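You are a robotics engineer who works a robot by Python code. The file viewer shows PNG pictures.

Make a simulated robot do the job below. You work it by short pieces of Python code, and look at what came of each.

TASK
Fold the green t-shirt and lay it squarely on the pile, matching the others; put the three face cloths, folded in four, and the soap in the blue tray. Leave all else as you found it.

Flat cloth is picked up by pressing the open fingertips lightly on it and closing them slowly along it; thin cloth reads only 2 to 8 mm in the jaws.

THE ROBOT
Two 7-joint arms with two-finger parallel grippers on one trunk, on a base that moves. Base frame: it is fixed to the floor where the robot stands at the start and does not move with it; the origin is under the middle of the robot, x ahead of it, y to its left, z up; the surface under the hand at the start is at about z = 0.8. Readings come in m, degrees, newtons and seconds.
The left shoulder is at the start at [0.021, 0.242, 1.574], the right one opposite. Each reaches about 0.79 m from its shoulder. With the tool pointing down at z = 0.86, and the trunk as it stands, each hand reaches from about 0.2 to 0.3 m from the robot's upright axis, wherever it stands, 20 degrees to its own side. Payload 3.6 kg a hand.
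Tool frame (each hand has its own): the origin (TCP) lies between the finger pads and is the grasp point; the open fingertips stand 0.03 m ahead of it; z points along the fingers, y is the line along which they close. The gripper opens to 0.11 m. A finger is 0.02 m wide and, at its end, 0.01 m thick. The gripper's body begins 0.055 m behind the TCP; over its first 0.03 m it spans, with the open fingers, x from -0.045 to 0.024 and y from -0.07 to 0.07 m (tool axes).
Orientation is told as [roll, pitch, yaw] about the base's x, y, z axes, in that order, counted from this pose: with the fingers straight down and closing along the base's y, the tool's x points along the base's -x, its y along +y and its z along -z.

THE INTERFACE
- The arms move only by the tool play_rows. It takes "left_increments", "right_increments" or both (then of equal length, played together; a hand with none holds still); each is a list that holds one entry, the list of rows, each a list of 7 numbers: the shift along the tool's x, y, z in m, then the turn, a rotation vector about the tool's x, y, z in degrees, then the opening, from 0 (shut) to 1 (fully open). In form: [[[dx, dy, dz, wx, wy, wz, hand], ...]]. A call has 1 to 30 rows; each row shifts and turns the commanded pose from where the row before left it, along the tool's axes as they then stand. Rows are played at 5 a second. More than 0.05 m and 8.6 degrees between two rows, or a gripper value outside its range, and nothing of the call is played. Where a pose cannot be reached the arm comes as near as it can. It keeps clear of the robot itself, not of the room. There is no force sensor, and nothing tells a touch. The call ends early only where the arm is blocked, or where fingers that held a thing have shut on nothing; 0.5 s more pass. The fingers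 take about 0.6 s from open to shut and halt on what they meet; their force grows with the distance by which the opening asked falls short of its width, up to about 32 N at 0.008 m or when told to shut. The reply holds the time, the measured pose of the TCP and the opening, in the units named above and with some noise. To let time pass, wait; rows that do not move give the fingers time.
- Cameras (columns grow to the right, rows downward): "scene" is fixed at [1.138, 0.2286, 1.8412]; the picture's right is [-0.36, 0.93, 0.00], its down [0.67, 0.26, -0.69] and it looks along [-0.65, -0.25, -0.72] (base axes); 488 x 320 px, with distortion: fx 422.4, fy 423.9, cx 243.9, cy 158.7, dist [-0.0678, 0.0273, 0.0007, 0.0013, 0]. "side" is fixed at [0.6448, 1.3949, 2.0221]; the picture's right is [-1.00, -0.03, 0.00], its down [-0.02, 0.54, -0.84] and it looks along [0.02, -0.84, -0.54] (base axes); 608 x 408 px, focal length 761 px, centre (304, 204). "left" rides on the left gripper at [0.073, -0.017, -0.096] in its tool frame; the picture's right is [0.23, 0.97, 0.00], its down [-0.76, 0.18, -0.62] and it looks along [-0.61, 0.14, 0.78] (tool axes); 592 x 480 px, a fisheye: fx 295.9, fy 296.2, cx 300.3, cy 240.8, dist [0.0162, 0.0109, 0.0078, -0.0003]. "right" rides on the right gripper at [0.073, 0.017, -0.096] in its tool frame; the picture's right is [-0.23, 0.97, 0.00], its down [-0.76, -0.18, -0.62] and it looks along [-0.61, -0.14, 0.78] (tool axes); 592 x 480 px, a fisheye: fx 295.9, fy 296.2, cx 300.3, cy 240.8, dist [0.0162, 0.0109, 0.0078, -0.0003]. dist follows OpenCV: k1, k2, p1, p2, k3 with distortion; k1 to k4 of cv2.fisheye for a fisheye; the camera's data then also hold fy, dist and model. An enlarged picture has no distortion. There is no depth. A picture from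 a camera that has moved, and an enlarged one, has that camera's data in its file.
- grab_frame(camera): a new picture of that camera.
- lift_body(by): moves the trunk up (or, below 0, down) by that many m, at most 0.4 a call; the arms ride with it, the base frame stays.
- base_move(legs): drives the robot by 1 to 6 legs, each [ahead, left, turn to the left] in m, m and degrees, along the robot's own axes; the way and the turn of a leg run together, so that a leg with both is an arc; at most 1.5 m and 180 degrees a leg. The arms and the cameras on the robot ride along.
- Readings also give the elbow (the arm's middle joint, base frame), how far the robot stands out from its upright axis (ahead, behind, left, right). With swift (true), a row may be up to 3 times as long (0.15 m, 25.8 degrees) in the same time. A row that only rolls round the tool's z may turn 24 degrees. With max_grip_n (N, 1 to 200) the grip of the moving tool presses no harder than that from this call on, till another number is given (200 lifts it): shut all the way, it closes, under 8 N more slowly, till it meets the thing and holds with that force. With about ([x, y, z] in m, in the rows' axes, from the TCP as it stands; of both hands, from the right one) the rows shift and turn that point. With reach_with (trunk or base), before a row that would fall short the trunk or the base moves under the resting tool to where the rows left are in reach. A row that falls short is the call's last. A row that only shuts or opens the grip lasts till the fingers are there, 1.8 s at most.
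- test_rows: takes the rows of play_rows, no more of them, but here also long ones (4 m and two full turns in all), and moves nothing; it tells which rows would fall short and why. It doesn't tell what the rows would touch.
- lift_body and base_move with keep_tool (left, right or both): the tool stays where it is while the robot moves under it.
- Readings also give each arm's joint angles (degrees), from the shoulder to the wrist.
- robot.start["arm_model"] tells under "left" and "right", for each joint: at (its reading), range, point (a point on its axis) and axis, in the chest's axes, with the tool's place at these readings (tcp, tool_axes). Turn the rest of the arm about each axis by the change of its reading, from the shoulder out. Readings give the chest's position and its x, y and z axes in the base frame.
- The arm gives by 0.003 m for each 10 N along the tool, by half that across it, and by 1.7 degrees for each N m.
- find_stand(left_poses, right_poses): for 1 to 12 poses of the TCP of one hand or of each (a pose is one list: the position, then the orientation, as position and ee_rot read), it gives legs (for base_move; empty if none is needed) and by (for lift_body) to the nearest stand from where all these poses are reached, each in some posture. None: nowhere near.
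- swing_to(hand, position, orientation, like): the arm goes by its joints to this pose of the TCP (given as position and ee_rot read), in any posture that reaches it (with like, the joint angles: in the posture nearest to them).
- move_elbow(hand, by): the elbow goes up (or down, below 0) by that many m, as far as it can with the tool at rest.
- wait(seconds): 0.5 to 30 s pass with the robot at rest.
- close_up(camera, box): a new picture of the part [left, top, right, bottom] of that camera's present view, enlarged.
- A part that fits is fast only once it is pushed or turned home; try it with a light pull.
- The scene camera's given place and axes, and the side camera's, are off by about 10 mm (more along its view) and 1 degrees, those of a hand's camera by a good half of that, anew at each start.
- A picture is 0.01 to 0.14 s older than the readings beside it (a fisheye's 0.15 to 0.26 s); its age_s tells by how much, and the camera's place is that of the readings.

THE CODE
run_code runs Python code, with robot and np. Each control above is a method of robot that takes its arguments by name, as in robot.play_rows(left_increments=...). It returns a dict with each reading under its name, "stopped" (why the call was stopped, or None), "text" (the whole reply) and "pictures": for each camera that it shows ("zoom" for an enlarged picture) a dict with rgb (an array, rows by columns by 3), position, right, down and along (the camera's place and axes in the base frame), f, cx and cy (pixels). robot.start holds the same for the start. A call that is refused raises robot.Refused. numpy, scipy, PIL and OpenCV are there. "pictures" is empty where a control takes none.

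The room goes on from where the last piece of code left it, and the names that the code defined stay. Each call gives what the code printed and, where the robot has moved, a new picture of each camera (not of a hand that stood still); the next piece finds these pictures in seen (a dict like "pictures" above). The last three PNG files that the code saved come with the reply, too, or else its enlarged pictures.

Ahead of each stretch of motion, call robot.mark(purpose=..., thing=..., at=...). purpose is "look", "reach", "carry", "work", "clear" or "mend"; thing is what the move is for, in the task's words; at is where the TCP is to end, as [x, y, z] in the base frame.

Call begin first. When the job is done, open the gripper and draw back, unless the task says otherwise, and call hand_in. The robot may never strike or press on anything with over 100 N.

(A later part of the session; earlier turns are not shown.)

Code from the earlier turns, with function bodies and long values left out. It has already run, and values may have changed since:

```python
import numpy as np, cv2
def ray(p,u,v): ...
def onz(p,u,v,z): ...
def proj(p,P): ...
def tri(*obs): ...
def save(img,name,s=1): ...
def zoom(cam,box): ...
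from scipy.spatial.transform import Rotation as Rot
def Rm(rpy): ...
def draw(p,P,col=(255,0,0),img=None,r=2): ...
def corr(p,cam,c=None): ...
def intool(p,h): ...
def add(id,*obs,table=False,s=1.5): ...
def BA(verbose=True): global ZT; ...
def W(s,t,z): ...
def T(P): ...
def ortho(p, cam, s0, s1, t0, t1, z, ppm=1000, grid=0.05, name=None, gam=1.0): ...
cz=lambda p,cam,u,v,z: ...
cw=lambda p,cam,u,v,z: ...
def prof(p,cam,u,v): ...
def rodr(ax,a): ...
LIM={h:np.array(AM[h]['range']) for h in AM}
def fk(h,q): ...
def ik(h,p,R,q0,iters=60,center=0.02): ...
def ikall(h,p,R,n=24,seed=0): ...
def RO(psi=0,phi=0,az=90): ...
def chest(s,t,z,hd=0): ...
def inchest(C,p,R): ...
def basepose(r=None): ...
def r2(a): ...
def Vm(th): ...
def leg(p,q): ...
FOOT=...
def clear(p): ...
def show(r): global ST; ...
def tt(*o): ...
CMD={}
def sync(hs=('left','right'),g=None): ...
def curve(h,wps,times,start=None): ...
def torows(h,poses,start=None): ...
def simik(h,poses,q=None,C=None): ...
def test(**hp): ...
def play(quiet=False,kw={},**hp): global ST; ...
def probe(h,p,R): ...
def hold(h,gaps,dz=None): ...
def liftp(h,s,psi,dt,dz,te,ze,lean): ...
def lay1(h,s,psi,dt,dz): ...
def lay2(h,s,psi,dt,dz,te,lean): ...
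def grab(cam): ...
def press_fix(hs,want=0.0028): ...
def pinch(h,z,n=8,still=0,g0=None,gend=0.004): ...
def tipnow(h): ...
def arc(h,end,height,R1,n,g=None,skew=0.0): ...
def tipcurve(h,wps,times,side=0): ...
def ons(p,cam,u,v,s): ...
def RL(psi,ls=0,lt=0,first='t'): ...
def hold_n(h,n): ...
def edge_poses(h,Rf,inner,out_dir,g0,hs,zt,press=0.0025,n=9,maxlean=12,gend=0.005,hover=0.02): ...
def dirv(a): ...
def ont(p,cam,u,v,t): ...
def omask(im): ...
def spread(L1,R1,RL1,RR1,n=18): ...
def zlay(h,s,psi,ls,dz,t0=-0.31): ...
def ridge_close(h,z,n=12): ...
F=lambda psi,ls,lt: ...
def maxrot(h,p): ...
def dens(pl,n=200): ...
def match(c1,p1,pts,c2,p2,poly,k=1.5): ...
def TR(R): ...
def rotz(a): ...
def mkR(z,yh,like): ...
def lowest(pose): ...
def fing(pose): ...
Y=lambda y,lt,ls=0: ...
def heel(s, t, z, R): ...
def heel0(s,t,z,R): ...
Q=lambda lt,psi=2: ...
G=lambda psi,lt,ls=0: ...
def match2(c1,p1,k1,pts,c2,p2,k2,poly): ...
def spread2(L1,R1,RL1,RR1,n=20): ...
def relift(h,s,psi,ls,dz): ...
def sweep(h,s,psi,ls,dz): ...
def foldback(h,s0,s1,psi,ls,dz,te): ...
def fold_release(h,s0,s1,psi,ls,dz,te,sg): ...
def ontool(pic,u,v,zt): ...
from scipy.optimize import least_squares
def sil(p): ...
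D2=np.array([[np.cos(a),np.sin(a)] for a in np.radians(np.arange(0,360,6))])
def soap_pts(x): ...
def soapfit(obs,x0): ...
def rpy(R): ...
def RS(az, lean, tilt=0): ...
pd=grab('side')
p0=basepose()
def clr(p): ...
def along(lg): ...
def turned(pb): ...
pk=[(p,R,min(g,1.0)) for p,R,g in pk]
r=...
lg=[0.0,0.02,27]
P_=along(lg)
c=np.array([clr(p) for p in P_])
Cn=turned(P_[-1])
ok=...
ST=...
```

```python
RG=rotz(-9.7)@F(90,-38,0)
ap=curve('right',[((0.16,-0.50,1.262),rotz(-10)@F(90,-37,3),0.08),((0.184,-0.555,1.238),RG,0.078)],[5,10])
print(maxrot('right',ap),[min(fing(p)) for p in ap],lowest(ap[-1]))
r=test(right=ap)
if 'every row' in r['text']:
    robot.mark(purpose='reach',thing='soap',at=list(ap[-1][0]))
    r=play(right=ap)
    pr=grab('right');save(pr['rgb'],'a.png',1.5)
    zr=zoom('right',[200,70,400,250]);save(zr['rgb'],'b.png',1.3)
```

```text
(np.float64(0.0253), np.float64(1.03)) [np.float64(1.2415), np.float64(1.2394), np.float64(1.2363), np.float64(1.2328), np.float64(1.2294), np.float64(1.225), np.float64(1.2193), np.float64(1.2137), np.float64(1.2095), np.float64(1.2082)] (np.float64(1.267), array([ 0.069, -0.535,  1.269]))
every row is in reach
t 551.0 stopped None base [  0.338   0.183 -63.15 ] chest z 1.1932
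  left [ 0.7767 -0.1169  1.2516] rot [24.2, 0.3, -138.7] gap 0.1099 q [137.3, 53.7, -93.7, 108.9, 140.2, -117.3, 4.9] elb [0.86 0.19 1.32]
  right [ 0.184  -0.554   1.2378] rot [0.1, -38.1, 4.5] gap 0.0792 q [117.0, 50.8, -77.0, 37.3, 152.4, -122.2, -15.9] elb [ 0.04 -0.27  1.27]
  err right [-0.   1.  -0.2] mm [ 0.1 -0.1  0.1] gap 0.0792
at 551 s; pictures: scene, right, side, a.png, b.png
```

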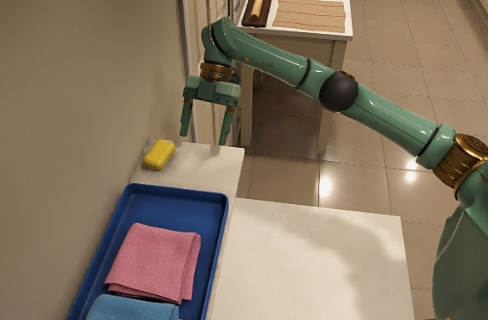

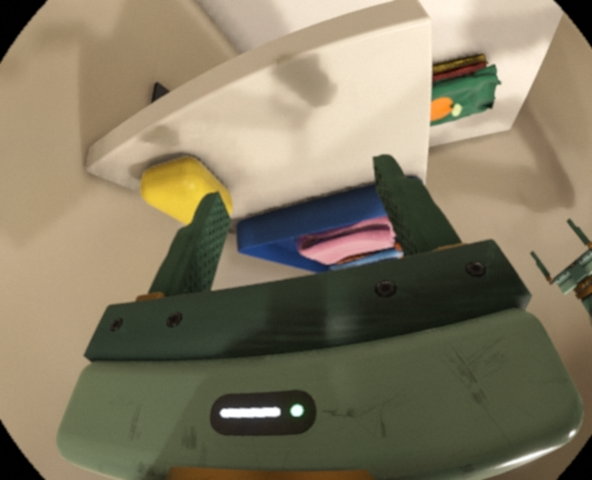

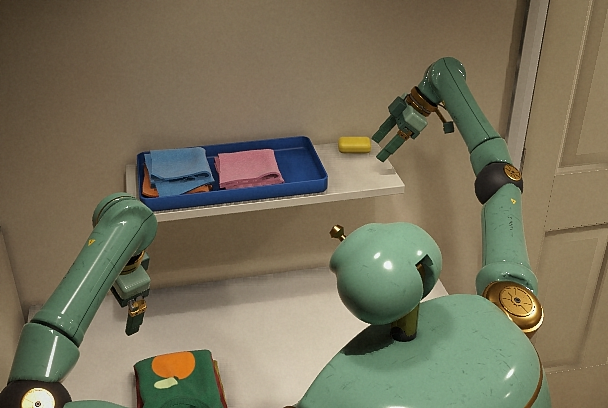

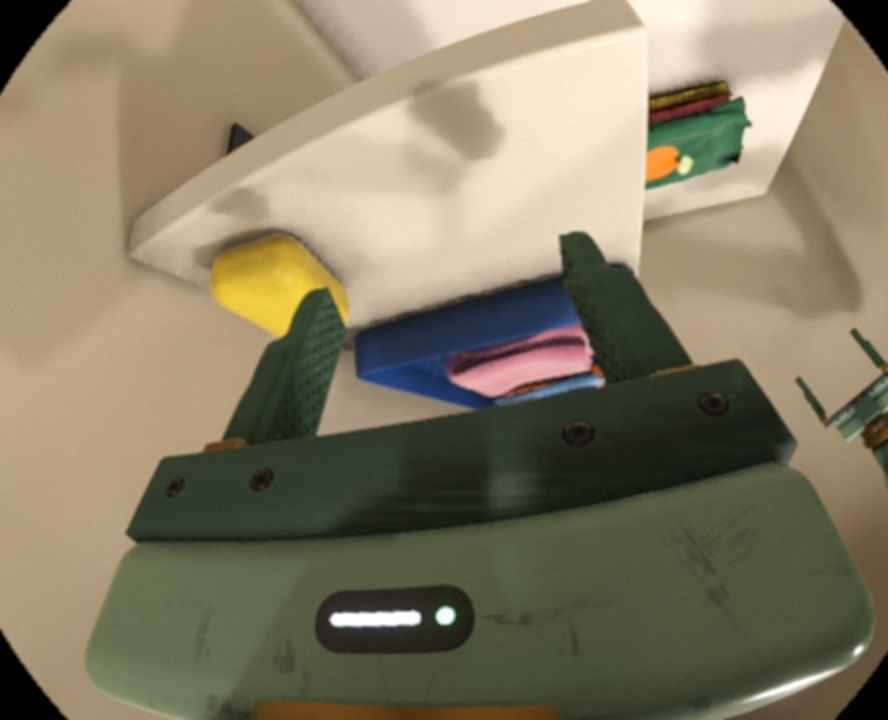

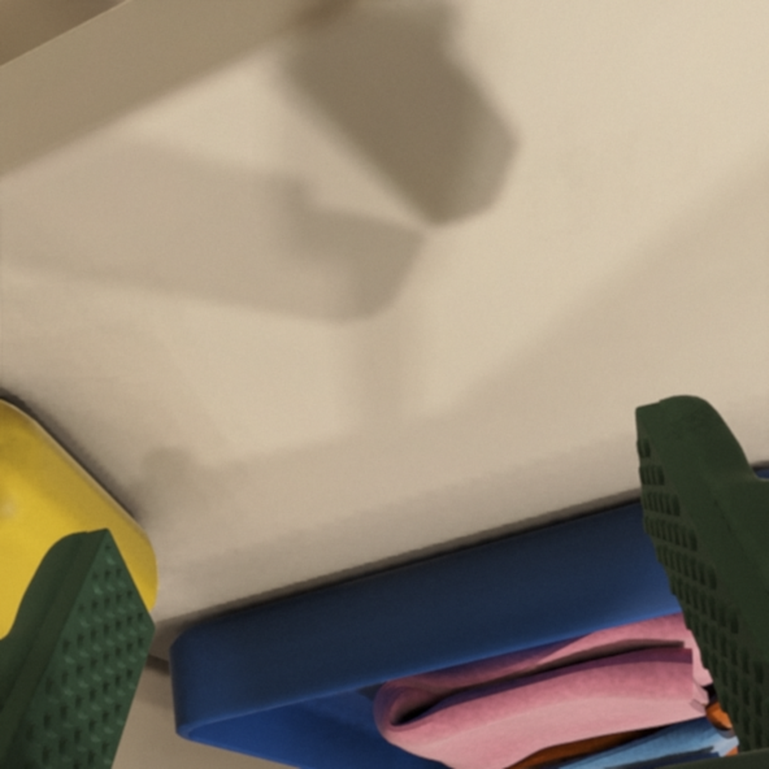

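```python
zs=zoom('scene',[130,95,250,195]);zd=zoom('side',[315,105,425,195])
save(zs['rgb'],'a.png',2);save(zd['rgb'],'b.png',1.6)
print(soapfit([('scene',zs),('side',zd)],[0.225,-0.66,1.18,-9,0.076,0.047,0.027,0.01]))
p,R,g=np.array(ST['right_position']),Rm(ST['right_ee_rot']),ST['right_finger_gap']
for sg in (1,-1):
    P=np.array([p+R@np.array([x,sg*(g/2+y),0.03]) for x in (-0.01,0.01) for y in (0,0.01)])
    print(T(P.mean(0)),(proj(corr(zs,'scene'),P)*2).round(0).tolist(),(proj(corr(zd,'side'),P)*1.6).round(0).tolist())
print(ST['text'])
```

```text
(array([  0.2233,  -0.6534,   1.1804, -12.4804,   0.0769,   0.0471,
         0.0266,   0.0102]), np.float64(0.65))
[ 0.2096 -0.5131  1.2143] [[671.0, 327.0], [699.0, 334.0], [688.0, 324.0], [715.0, 330.0]] [[519.0, 371.0], [523.0, 387.0], [569.0, 405.0], [573.0, 421.0]]
[ 0.1948 -0.601   1.2141] [[452.0, 277.0], [425.0, 271.0], [474.0, 275.0], [447.0, 269.0]] [[487.0, 251.0], [484.0, 237.0], [535.0, 285.0], [531.0, 270.0]]
t: 551.0
left_position: [0.9859, 0.454, 1.2516]
left_ee_rot: [24.2, 0.3, -138.7]
left_finger_gap: 0.1099
left_joint angles: [137.3, 53.7, -93.7, 108.9, 140.2, -117.3, 4.9]
left_elbow: [0.9959, 0.775, 1.321]
right_position: [0.518, -0.1147, 1.2378]
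right_ee_rot: [0.1, -38.1, 4.5]
right_finger_gap: 0.0792
right_joint angles: [117.0, 50.8, -77.0, 37.3, 152.4, -122.2, -15.9]
right_elbow: [0.3139, 0.125, 1.2681]
right joints allow a turn about the tool's z of: [190.0, -170.0]
trunk travel left (down, up): [-0.307, 0.456]
robot x, y, heading: [0.4869, 0.6373, -49.0]
stands out: [0.65, 0.33, 0.54, 0.62]
chest position: [0.5176, 0.6002, 1.1932]
chest axes: [[0.6495, -0.747, -0.1421], [0.7547, 0.6561, 0.0], [0.0932, -0.1072, 0.9899]]
at 551 s; pictures: a.png, b.png
```

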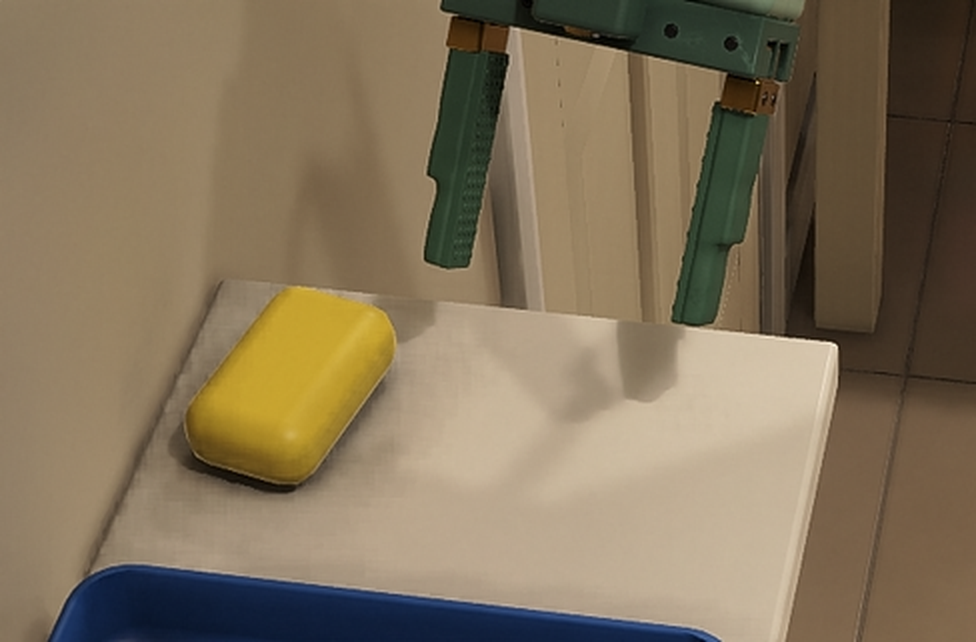

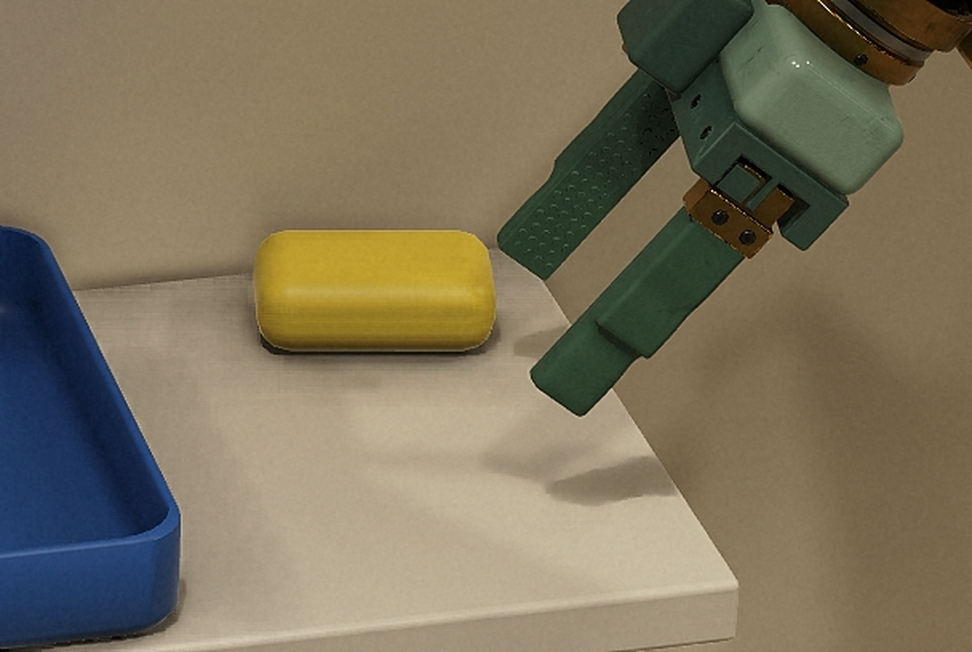

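```python
RA=lambda az,l=42:rotz(az-180)@F(90,-l,0)
def grasp_tcp(c,az,l,zt):
    u=-np.array([np.cos(np.radians(az)),np.sin(np.radians(az)),0])
    tip=np.array([c[0],c[1],zt])+0.0055*u
    zt_=u*np.sin(np.radians(l))-np.array([0,0,np.cos(np.radians(l))])
    return tip-0.03*zt_,zt_
off_r=np.array([0.002,0.003])
g_,zt_=grasp_tcp(np.array([0.2233,-0.6534])+off_r,77.5,42,1.178);print(g_,zt_)
pre=g_-0.055*zt_
ap=curve('right',[((0.213,-0.566,1.256),RA(124,40),0.1),(tuple(pre),RA(77.5),0.108)],[6,13])
save_cmd=list(CMD['right']);CMD['right']=list(ap[-1])
dn=curve('right',[(tuple(g_),None,0.104)],[6]);CMD['right']=list(dn[-1])
pc_,_=grasp_tcp((0.383,-0.56),180,42,1.187)
cy=curve('right',[((g_[0]+0.008,g_[1]+0.02,1.245),RA(85),None),((0.30,-0.575,1.268),RA(130),None),((pc_[0]-0.004,pc_[1],1.252),RA(180),None)],[4,10,17])
CMD['right']=save_cmd
print(maxrot('right',ap),[min(fing(p)) for p in ap],lowest(dn[-1]))
simik('right',ap+dn+cy)
r=test(right=ap+dn)
if 'every row' in r['text']:
    robot.mark(purpose='reach',thing='soap',at=list(ap[-1][0]))
    r=play(right=ap)
    pr=grab('right');save(pr['rgb'],'a.png',1.5)
    zs=zoom('scene',[130,95,250,195]);save(zs['rgb'],'b.png',1.6)
    zd=zoom('side',[315,105,425,195]);save(zd['rgb'],'c.png',1.3)
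```

```text
[ 0.2285 -0.6362  1.2003] [-0.1448 -0.6533 -0.7431]
(np.float64(0.0084), np.float64(7.72)) [np.float64(1.2095), np.float64(1.2128), np.float64(1.2172), np.float64(1.2216), np.float64(1.2251), np.float64(1.2266), np.float64(1.2257), np.float64(1.2236), np.float64(1.2207), np.float64(1.2176), np.float64(1.2148), np.float64(1.2128), np.float64(1.2122)] (np.float64(1.225), array([ 0.254, -0.52 ,  1.223]))
    right 2 [ 0.196 -0.559  1.247] [ 114.   59.  -73.   60.  132. -104.    7.] err 0.000 0.0 elb [ 0.01 -0.26  1.25] wr [ 0.1  -0.49  1.39]
    right 5 [ 0.213 -0.566  1.256] [116.  59. -75.  71. 115. -97.  35.] err 0.000 0.0 elb [ 0.01 -0.26  1.25] wr [ 0.14 -0.46  1.4 ]
    right 8 [ 0.226 -0.582  1.25 ] [116.  54. -79.  73. 102. -99.  60.] err 0.000 0.0 elb [ 0.03 -0.27  1.26] wr [ 0.2  -0.46  1.39]
    right 11 [ 0.236 -0.599  1.242] [ 116.   46.  -83.   67.   94. -106.   82.] err 0.000 0.0 elb [ 0.07 -0.28  1.27] wr [ 0.25 -0.47  1.38]
    right 14 [ 0.234 -0.61   1.231] [ 114.   44.  -83.   63.   91. -107.   88.] err 0.000 0.0 elb [ 0.08 -0.28  1.26] wr [ 0.26 -0.49  1.37]
    right 17 [ 0.229 -0.634  1.203] [ 110.   42.  -81.   57.   86. -101.   82.] err 0.000 0.0 elb [ 0.09 -0.29  1.25] wr [ 0.26 -0.51  1.34]
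    right 20 [ 0.231 -0.629  1.22 ] [ 111.   43.  -78.   58.   87. -102.   78.] err 0.000 0.0 elb [ 0.09 -0.29  1.25] wr [ 0.25 -0.5   1.36]
    right 23 [ 0.242 -0.61   1.251] [ 112.   45.  -73.   63.   92. -103.   69.] err 0.000 0.0 elb [ 0.08 -0.28  1.26] wr [ 0.24 -0.48  1.39]
    right 26 [ 0.276 -0.586  1.265] [ 111.   47.  -67.   66.  101. -100.   49.] err 0.000 0.0 elb [ 0.07 -0.28  1.25] wr [ 0.22 -0.47  1.41]
    right 29 [ 0.311 -0.572  1.267] [ 108.   44.  -60.   60.  112. -101.   26.] err 0.000 0.0 elb [ 0.08 -0.29  1.25] wr [ 0.22 -0.49  1.41]
    right 32 [ 0.346 -0.563  1.258] [ 107.   36.  -53.   46.  122. -108.    4.] err 0.000 0.0 elb [ 0.12 -0.29  1.25] wr [ 0.23 -0.52  1.4 ]
    right 35 [ 0.364 -0.56   1.252] [ 110.   24.  -38.   23.  123. -126.  -15.] err 0.012 1.0 elb [ 0.18 -0.29  1.27] wr [ 0.23 -0.55  1.39]
every row is in reach
t 554.1 stopped None base [  0.338   0.183 -63.15 ] chest z 1.1935
  left [ 0.7768 -0.1169  1.2516] rot [24.2, 0.3, -138.7] gap 0.1099 q [137.2, 53.7, -93.7, 108.9, 140.2, -117.2, 4.9] elb [0.86 0.19 1.32]
  right [ 0.2364 -0.6002  1.2412] rot [-0.1, -42.0, -88.5] gap 0.1078 q [123.7, 44.0, -97.6, 65.3, 98.2, -102.4, 89.4] elb [ 0.08 -0.27  1.29]
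  err right [0. 0. 0.] mm [ 0.   0.1 -0.2] gap 0.1078
at 554 s; pictures: scene, right, side, a.png, b.png, c.png
```

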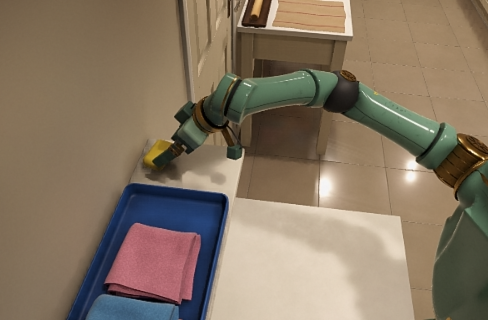

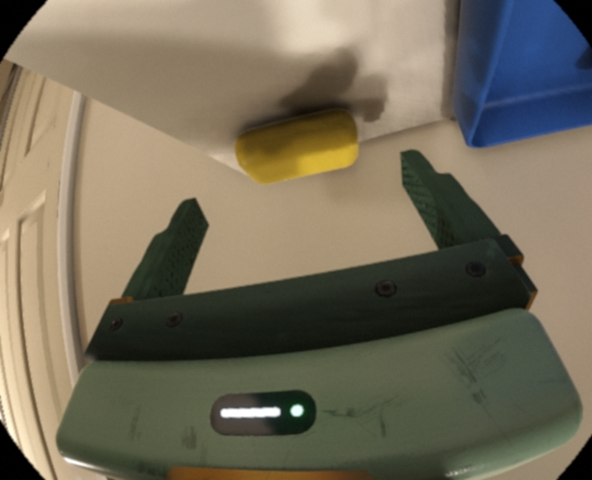

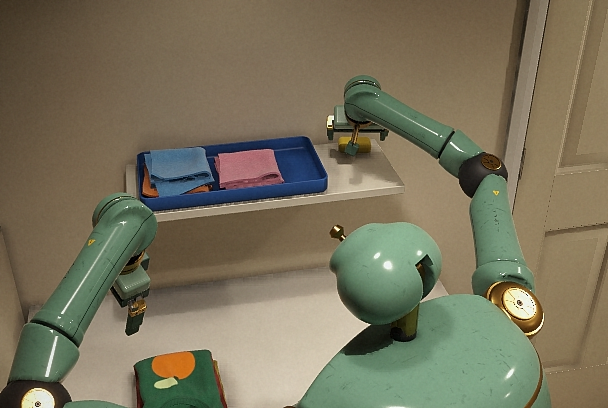

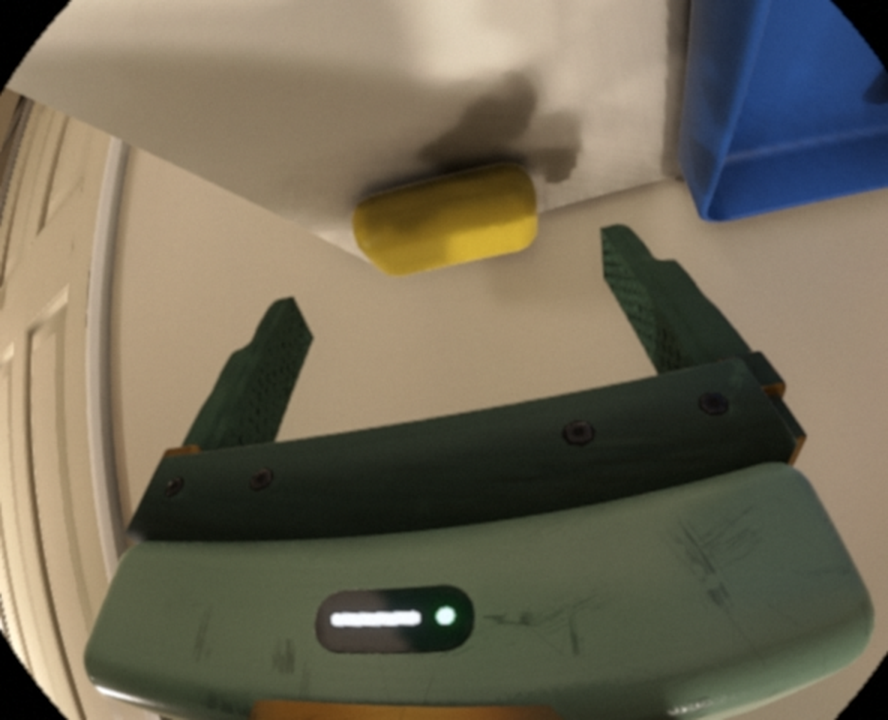

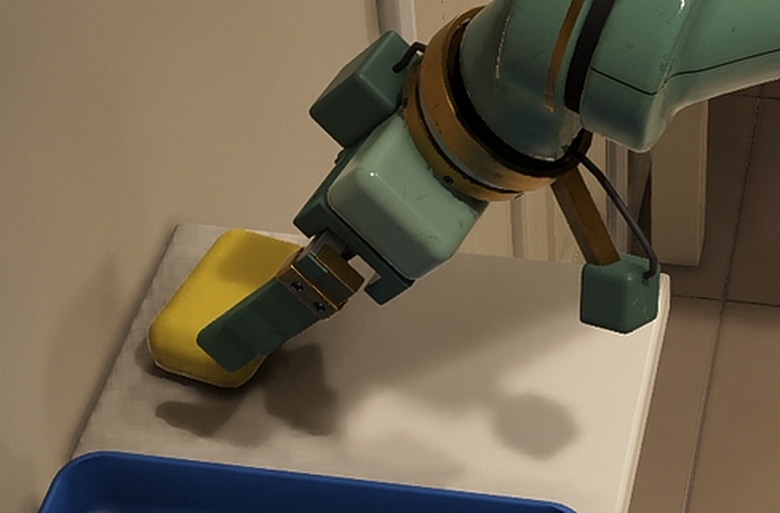

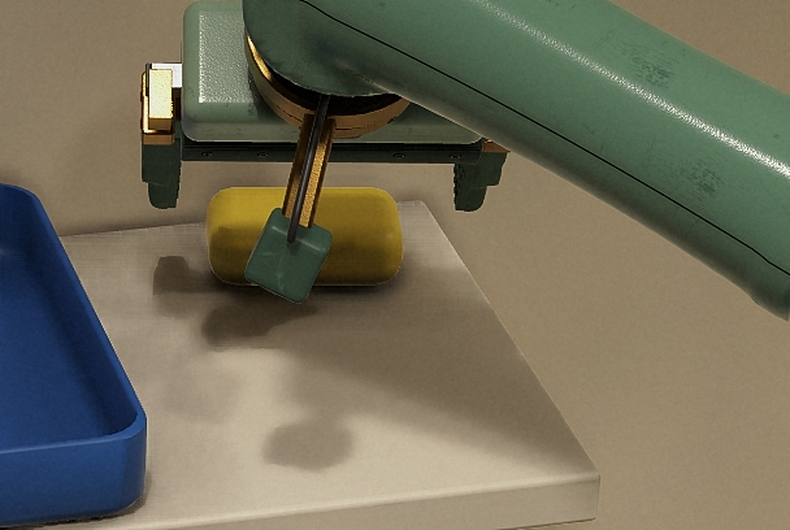

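```python
zr=zoom('right',[220,85,380,205]);save(zr['rgb'],'a.png')
q=corr(zr,'right');m=(sil(zr)@D2.T).max(0)+0.5
o=least_squares(lambda x:(proj(q,soap_pts(np.r_[x,0.0766,0.0468,0.0266,0.01]))@D2.T).max(0)-m,[0.2233,-0.6534,1.18,-12.5],x_scale=[.01,.01,.01,5],diff_step=1e-4);print(o.x.round(4),np.abs(o.fun).mean())
print(soapfit([('right',zr)],[0.2233,-0.6534,1.18,-12.5,0.0766,0.0468,0.0266,0.01]))
p,R,g=np.array(ST['right_position']),Rm(ST['right_ee_rot']),ST['right_finger_gap']
i1=cv2.resize(zs['rgb'],None,fx=2,fy=2,interpolation=cv2.INTER_CUBIC);i2=cv2.resize(zd['rgb'],None,fx=2,fy=2,interpolation=cv2.INTER_CUBIC)
for sg in (1,-1):
    P=np.array([p+R@np.array([x,sg*(g/2+y),0.03]) for x in (-0.01,0.01) for y in (0,0.01)])
    for im,z,c in ((i1,zs,'scene'),(i2,zd,'side')):
        for u,v in proj(corr(z,c),P)*2+0.5: cv2.circle(im,(int(u),int(v)),3,(255,0,0),-1)
save(i1[250:560,150:500],'b.png',2);save(i2[200:480,150:850],'c.png',1.4)
```

```text
[  0.2243  -0.6558   1.1789 -18.2089] 4.855076238856041
(array([ -44.6598, -139.154 ,  -71.0391,  -18.5087,   63.1374,   36.7648,
         17.3624,    6.1854]), np.float64(2.57))
at 554 s; pictures: a.png, b.png, c.png
```

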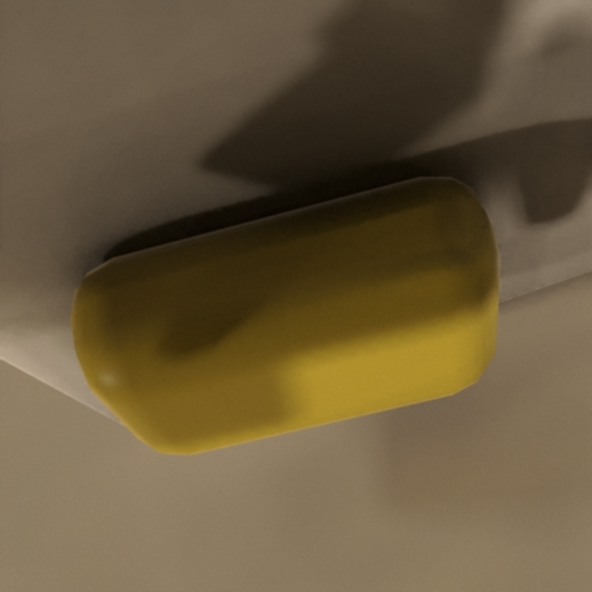

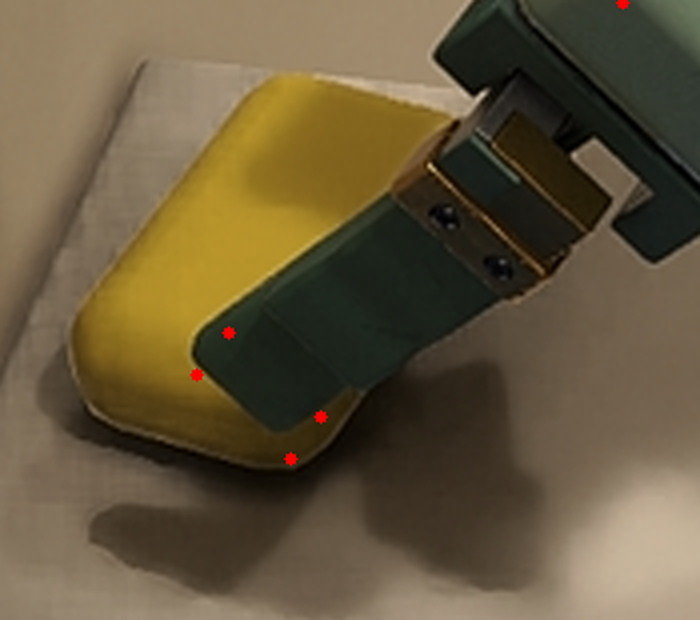

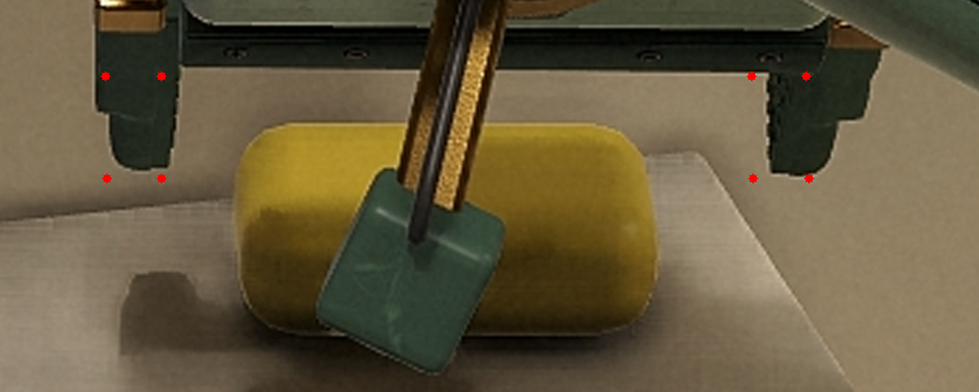

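```python
g_=np.array([0.228,-0.639,1.1995])
dn=curve('right',[(tuple(g_),None,0.10)],[6])
cl=[(dn[-1][0],dn[-1][1],0.0)]
print(fing(dn[-1]),lowest(dn[-1]))
robot.mark(purpose='reach',thing='soap',at=list(dn[-1][0]))
r=play(kw=dict(max_grip_n=16),right=dn+cl)
pr=grab('right');save(np.clip(pr['rgb']/255.,0,1)**0.7*255,'a.png',1.5)
zs=zoom('scene',[130,95,250,195]);save(zs['rgb'],'b.png',1.6)
```

```text
[np.float64(1.1705), np.float64(1.1705)] (np.float64(1.224), array([ 0.254, -0.523,  1.222]))
t 556.9 stopped None base [  0.338   0.183 -63.15 ] chest z 1.1935
  left [ 0.7766 -0.1167  1.2516] rot [24.2, 0.3, -138.7] gap 0.1099 q [137.2, 53.7, -93.7, 108.9, 140.2, -117.2, 4.9] elb [0.86 0.19 1.32]
  right [ 0.228  -0.6383  1.2004] rot [-0.2, -41.9, -88.3] gap 0.0778 q [117.4, 41.6, -96.6, 55.6, 92.6, -92.8, 80.9] elb [ 0.09 -0.28  1.27]
  err right [-0.   0.7  0.9] mm [ 0.1  0.1 -0.1] gap 0.0778
at 557 s; pictures: scene, right, side, a.png, b.png
```

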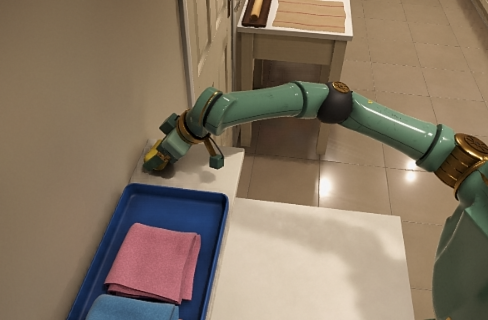

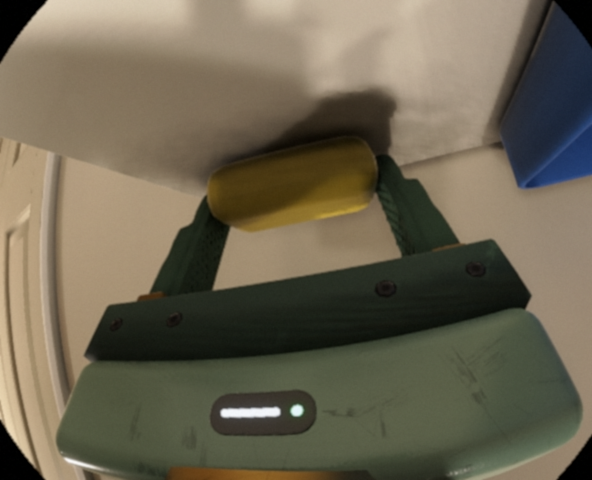

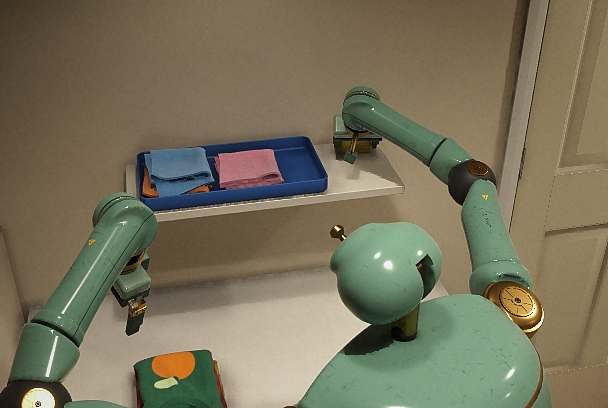

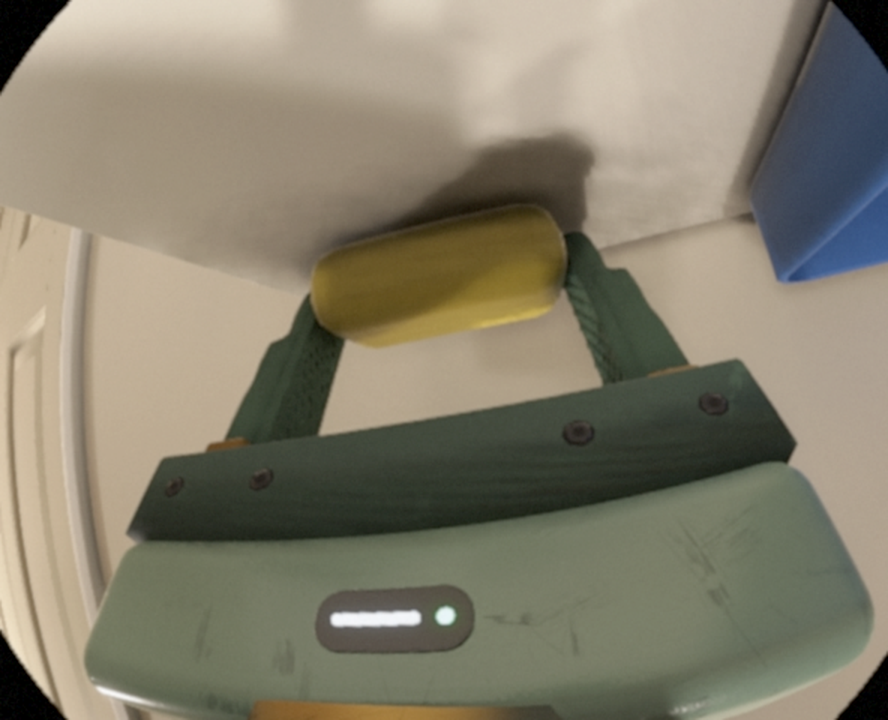

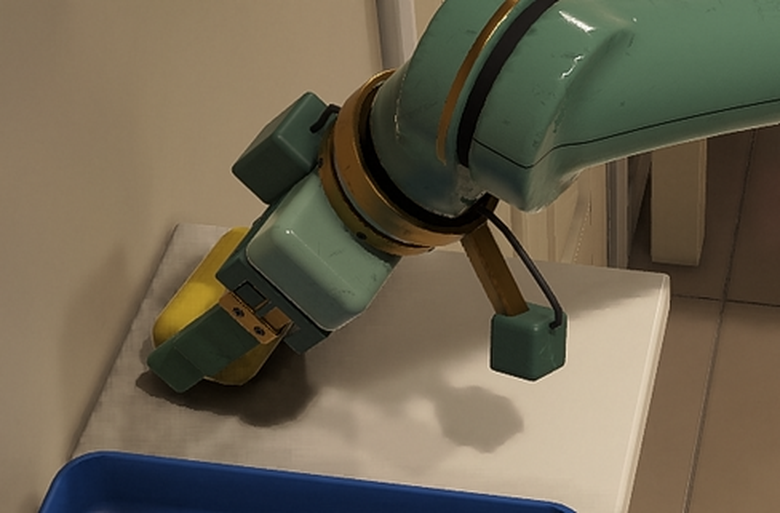

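```python
pc_=np.array([0.366,-0.556,1.2075])
cy=curve('right',[((g_[0]+0.008,g_[1]+0.018,1.24),RA(84),None),((0.295,-0.575,1.262),RA(126),None),((pc_[0]-0.006,pc_[1],1.252),RA(168),None),((pc_[0],pc_[1],1.232),RA(178),None)],[4,11,18,21])
print(maxrot('right',cy));simik('right',cy)
def soap_low(pose):
    p,R,g=pose;P=soap_pts([0.2243,-0.655,1.18,-12.5,0.0778,0.047,0.0266,0.01]);L=(P-dn[-1][0])@dn[-1][1];Q=np.array([T(x) for x in (p+L@R.T)[::5]])
    return Q[:,0].min().round(3),Q[:,0].max().round(3),Q[:,1].min().round(3),Q[:,1].max().round(3),Q[:,2].min().round(3)
for p in cy[1::2]+cy[-1:]: print(*soap_low(p),min(fing(p)),lowest(p))
r=test(right=cy)
if 'every row' in r['text']:
    robot.mark(purpose='carry',thing='soap',at=list(W(*pc_)))
    r=play(right=cy)
    pr=grab('right');save(np.clip(pr['rgb']/255.,0,1)**0.7*255,'a.png',1.5)
    zs=zoom('scene',[110,150,250,260]);save(zs['rgb'],'b.png',1.6)
    zd=zoom('side',[250,110,360,205]);save(zd['rgb'],'c.png',1.3)
```

```text
(np.float64(0.015), np.float64(6.0))
    right 2 [ 0.233 -0.627  1.231] [118.  43. -90.  58.  93. -97.  77.] err 0.000 0.0 elb [ 0.09 -0.28  1.27] wr [ 0.25 -0.5   1.37]
    right 5 [ 0.247 -0.608  1.25 ] [117.  47. -82.  64.  96. -97.  65.] err 0.000 0.0 elb [ 0.07 -0.28  1.27] wr [ 0.23 -0.48  1.39]
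    right 8 [ 0.276 -0.586  1.26 ] [114.  48. -75.  67. 103. -95.  49.] err 0.000 0.0 elb [ 0.06 -0.28  1.26] wr [ 0.22 -0.47  1.4 ]
    right 11 [ 0.305 -0.571  1.262] [111.  47. -68.  65. 111. -96.  31.] err 0.000 0.0 elb [ 0.07 -0.28  1.25] wr [ 0.22 -0.48  1.4 ]
    right 14 [ 0.338 -0.561  1.258] [ 108.   41.  -61.   56.  120. -100.   14.] err 0.000 0.0 elb [ 0.09 -0.29  1.25] wr [ 0.23 -0.5   1.4 ]
    right 17 [ 0.36  -0.556  1.252] [ 108.   32.  -53.   39.  128. -112.   -5.] err 0.000 0.0 elb [ 0.14 -0.29  1.25] wr [ 0.24 -0.53  1.39]
    right 20 [ 0.366 -0.556  1.232] [ 109.   25.  -46.   22.  127. -120.  -18.] err 0.000 0.0 elb [ 0.18 -0.29  1.27] wr [ 0.24 -0.55  1.37]
0.187 0.268 -0.677 -0.621 1.184 1.1882 (np.float64(1.242), array([ 0.25 , -0.516,  1.24 ]))
0.194 0.274 -0.664 -0.611 1.207 1.211 (np.float64(1.265), array([ 0.248, -0.503,  1.262]))
0.209 0.289 -0.651 -0.598 1.217 1.2205 (np.float64(1.274), array([ 0.235, -0.49 ,  1.272]))
0.229 0.312 -0.64 -0.577 1.224 1.2281 (np.float64(1.282), array([ 0.229, -0.48 ,  1.28 ]))
0.252 0.335 -0.63 -0.558 1.229 1.2324 (np.float64(1.286), array([ 0.226, -0.477,  1.284]))
0.275 0.356 -0.623 -0.544 1.229 1.2328 (np.float64(1.287), array([ 0.225, -0.483,  1.284]))
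0.302 0.378 -0.615 -0.532 1.227 1.231 (np.float64(1.285), array([ 0.231, -0.494,  1.282]))
0.329 0.397 -0.607 -0.523 1.224 1.2276 (np.float64(1.281), array([ 0.239, -0.51 ,  1.279]))
0.347 0.405 -0.601 -0.519 1.219 1.223 (np.float64(1.277), array([ 0.244, -0.531,  1.274]))
0.355 0.408 -0.598 -0.518 1.204 1.2076 (np.float64(1.261), array([ 0.247, -0.545,  1.259]))
0.358 0.407 -0.596 -0.518 1.199 1.203 (np.float64(1.257), array([ 0.248, -0.552,  1.254]))
every row is in reach
t 561.8 stopped None base [  0.338   0.183 -63.15 ] chest z 1.1931
  left [ 0.7768 -0.1168  1.2515] rot [24.2, 0.3, -138.7] gap 0.1099 q [137.4, 53.7, -93.7, 108.9, 140.3, -117.3, 4.9] elb [0.86 0.19 1.32]
  right [ 0.3669 -0.5556  1.2323] rot [-0.1, -41.7, 12.1] gap 0.0778 q [112.0, 27.9, -66.4, 24.6, 142.1, -113.8, -20.1] elb [ 0.17 -0.29  1.27]
  err right [0.9 0.4 0.3] mm [-0.1  0.3 -0.1] gap 0.0778
at 562 s; pictures: scene, right, side, a.png, b.png, c.png
```

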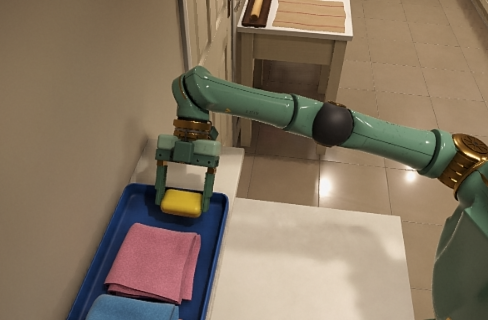

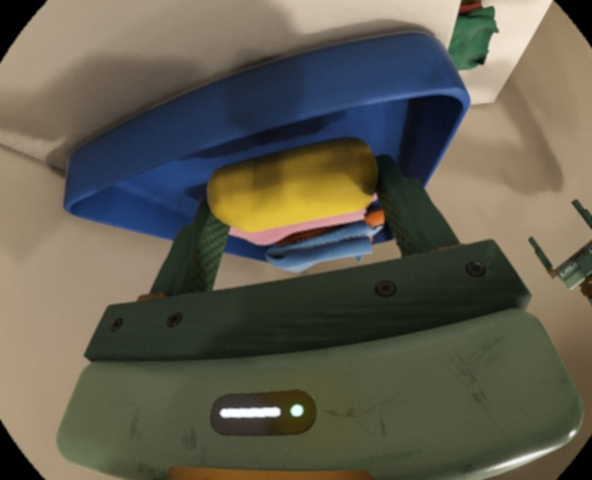

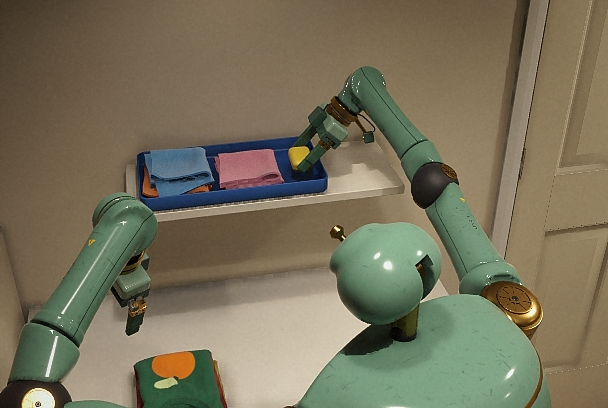

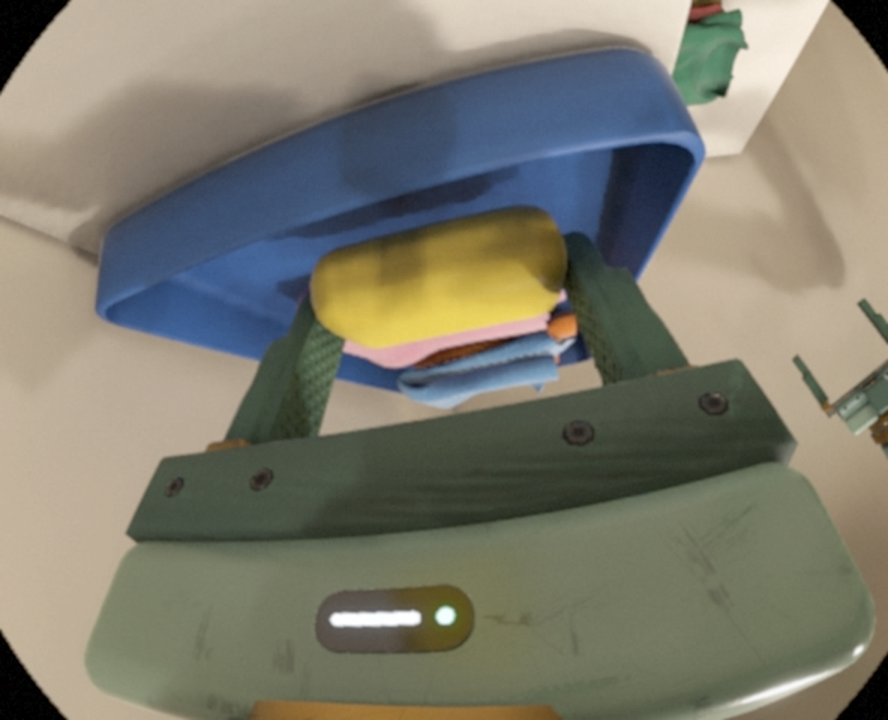

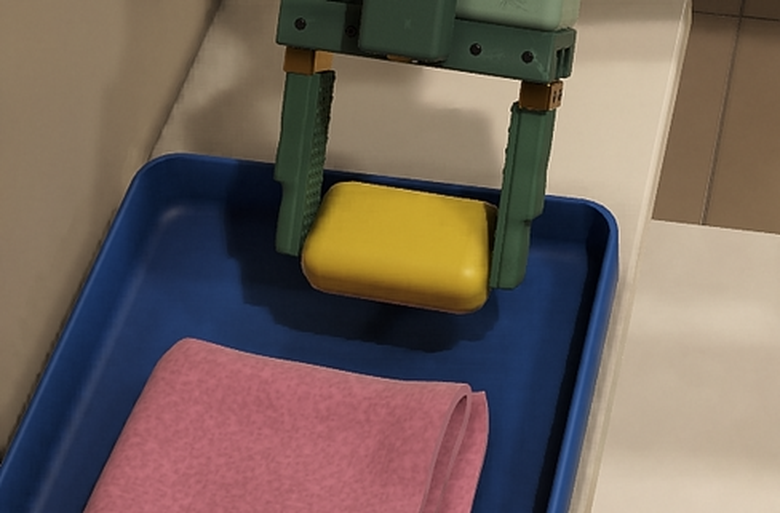

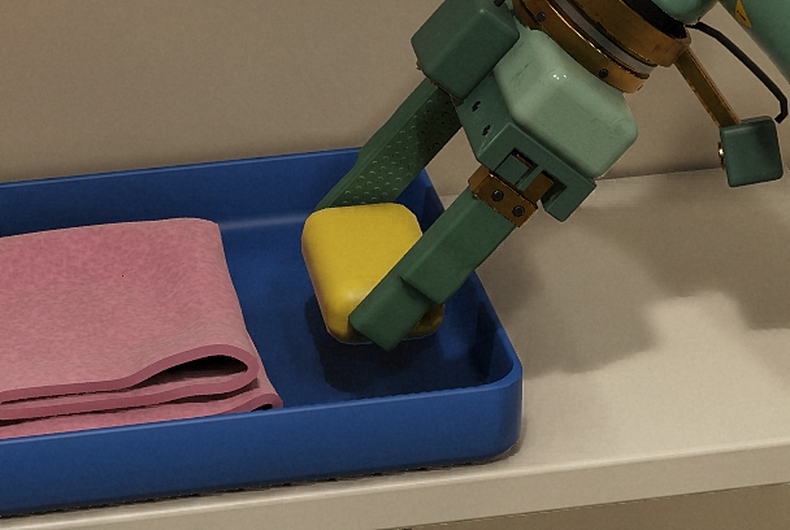

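```python
ims=[]
for z in (1.168,1.172,1.176):
    a=ortho(zs,'scene',0.34,0.44,-0.62,-0.50,z,3000,0.02,gam=0.45);b=ortho(zd,'side',0.34,0.44,-0.62,-0.50,z,3000,0.02,gam=0.45)
    ims.append(np.vstack([a,b]))
save(np.hstack(ims),'a.png',1.2)
print(soapfit([('scene',zs),('side',zd)],[0.383,-0.556,1.212,88,0.0766,0.047,0.027,0.01]))
```

```text
(array([ 0.3803, -0.5573,  1.2196, 74.5777,  0.0831,  0.0424,  0.029 ,
        0.0188]), np.float64(4.53))
at 562 s; pictures: a.png
```

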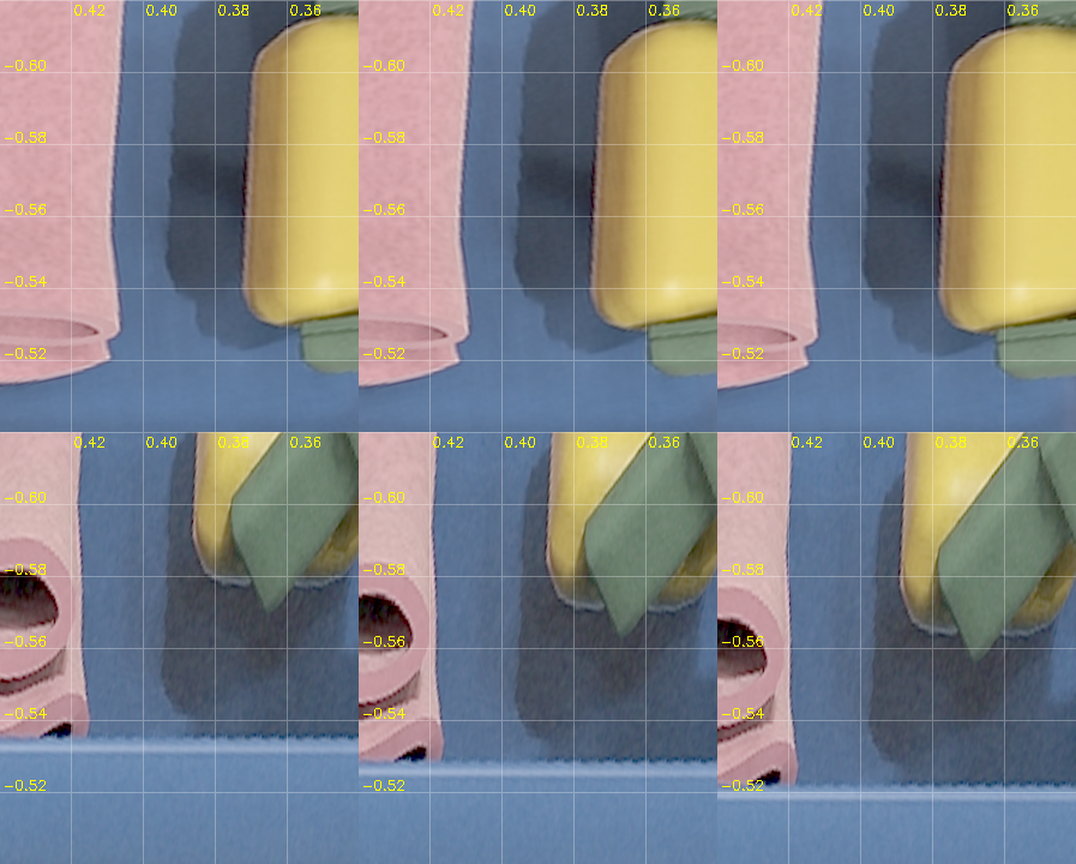

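```python
pc_=np.array([0.366,-0.557,1.2035])
d1=curve('right',[(tuple(pc_),RA(178),None)],[5])
r=test(right=d1)
if 'every row' in r['text']:
    robot.mark(purpose='carry',thing='soap',at=list(W(*pc_)))
    r=play(right=d1)
    zs=zoom('scene',[110,150,250,260]);save(zs['rgb'],'b.png',1.6)
    zd=zoom('side',[250,110,360,205]);save(zd['rgb'],'c.png',1.3)
```

```text
every row is in reach
t 563.1 stopped None base [  0.338   0.183 -63.15 ] chest z 1.1932
  left [ 0.7765 -0.1163  1.2518] rot [24.2, 0.3, -138.7] gap 0.1099 q [137.3, 53.7, -93.7, 108.9, 140.3, -117.3, 4.9] elb [0.86 0.19 1.32]
  right [ 0.3658 -0.5565  1.2059] rot [0.2, -42.2, 11.8] gap 0.0778 q [107.4, 32.0, -65.5, 32.9, 140.5, -109.1, -20.0] elb [ 0.15 -0.3   1.25]
  err right [-0.2  0.5  2.4] mm [ 0.1 -0.2 -0.2] gap 0.0778
at 563 s; pictures: scene, right, side, b.png, c.png
```

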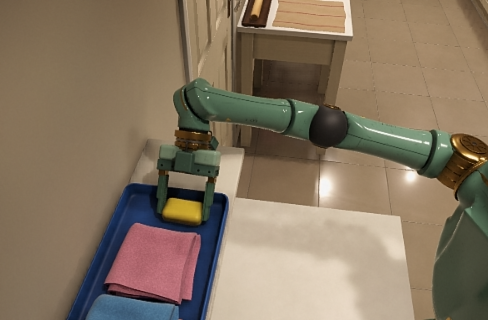

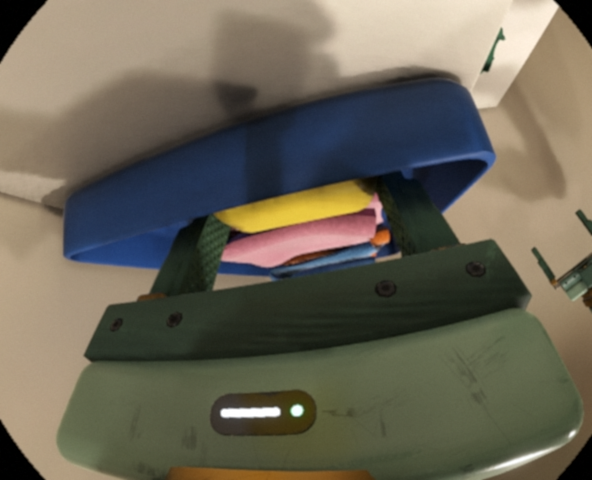

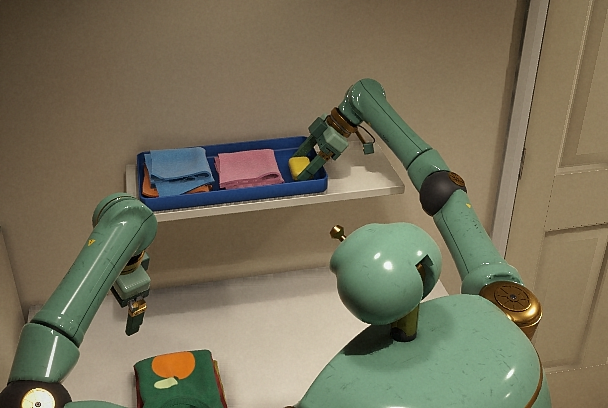

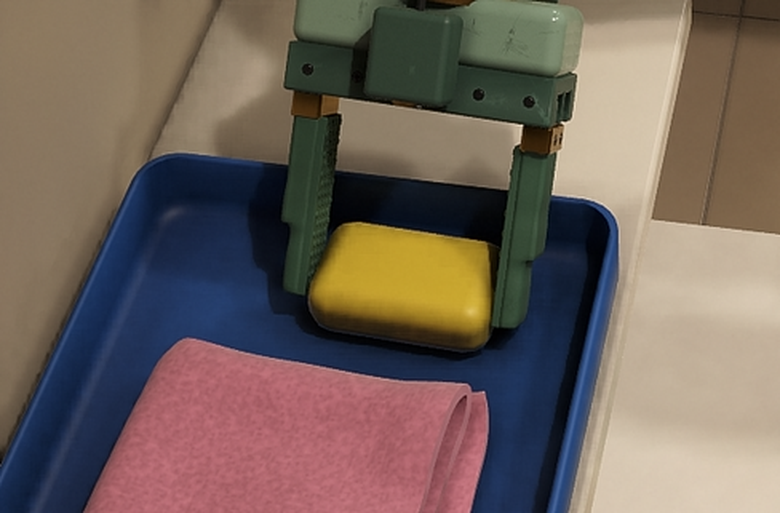

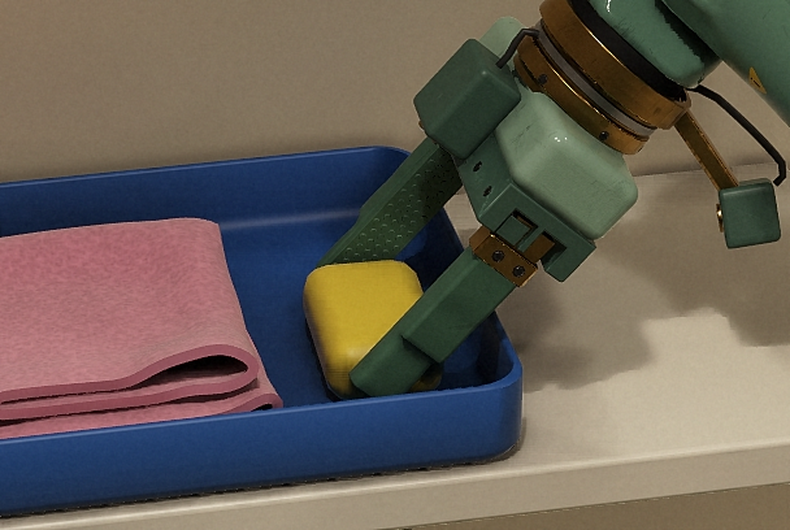

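```python
ou=curve('right',[((0.366,-0.557,1.206),None,0.096),((0.357,-0.555,1.228),RA(175),0.098),((0.335,-0.535,1.268),RA(164,41),0.11),((0.27,-0.43,1.28),RA(155,36),None),((0.22,-0.32,1.26),RA(152,30),None)],[3,6,10,15,20])
ou=[(p,R,min(g,1.0)) for p,R,g in ou]
print(maxrot('right',ou),[min(fing(p)) for p in ou])
r=test(right=ou)
if 'every row' in r['text']:
    robot.mark(purpose='clear',thing='soap',at=list(ou[-1][0]))
    r=play(right=ou)
    zs=zoom('scene',[50,130,260,320]);save(zs['rgb'],'a.png',1.8)
    zd=zoom('side',[125,125,345,225]);save(np.clip(zd['rgb']/255.,0,1)**0.8*255,'b.png',1.9)
    pl=grab('left');zl=zoom('left',[160,70,340,230]);save(np.clip(zl['rgb']/255.,0,1)**0.7*255,'c.png',1.4)
```

```text
(np.float64(0.0323), np.float64(2.76)) [np.float64(1.1748), np.float64(1.1757), np.float64(1.177), np.float64(1.1815), np.float64(1.1899), np.float64(1.199), np.float64(1.2092), np.float64(1.2211), np.float64(1.2319), np.float64(1.2388), np.float64(1.2423), np.float64(1.2454), np.float64(1.2478), np.float64(1.2493), np.float64(1.2499), np.float64(1.2475), np.float64(1.2424), np.float64(1.2363), np.float64(1.2312), np.float64(1.229)]
every row is in reach
t 567.6 stopped None base [  0.338   0.183 -63.15 ] chest z 1.1931
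  left [ 0.7765 -0.1167  1.2516] rot [24.2, 0.3, -138.7] gap 0.1099 q [137.4, 53.7, -93.7, 108.9, 140.3, -117.3, 4.9] elb [0.86 0.19 1.32]
  right [ 0.2202 -0.3194  1.2597] rot [-0.2, -29.8, -14.0] gap 0.1099 q [128.4, 76.7, -75.2, 115.4, 152.4, -118.6, 51.8] elb [-0.08 -0.19  1.25]
  err right [ 0.2  0.6 -0.3] mm [-0.1  0.3 -0.2] gap 0.1099
at 568 s; pictures: scene, right, side, a.png, b.png, c.png
```

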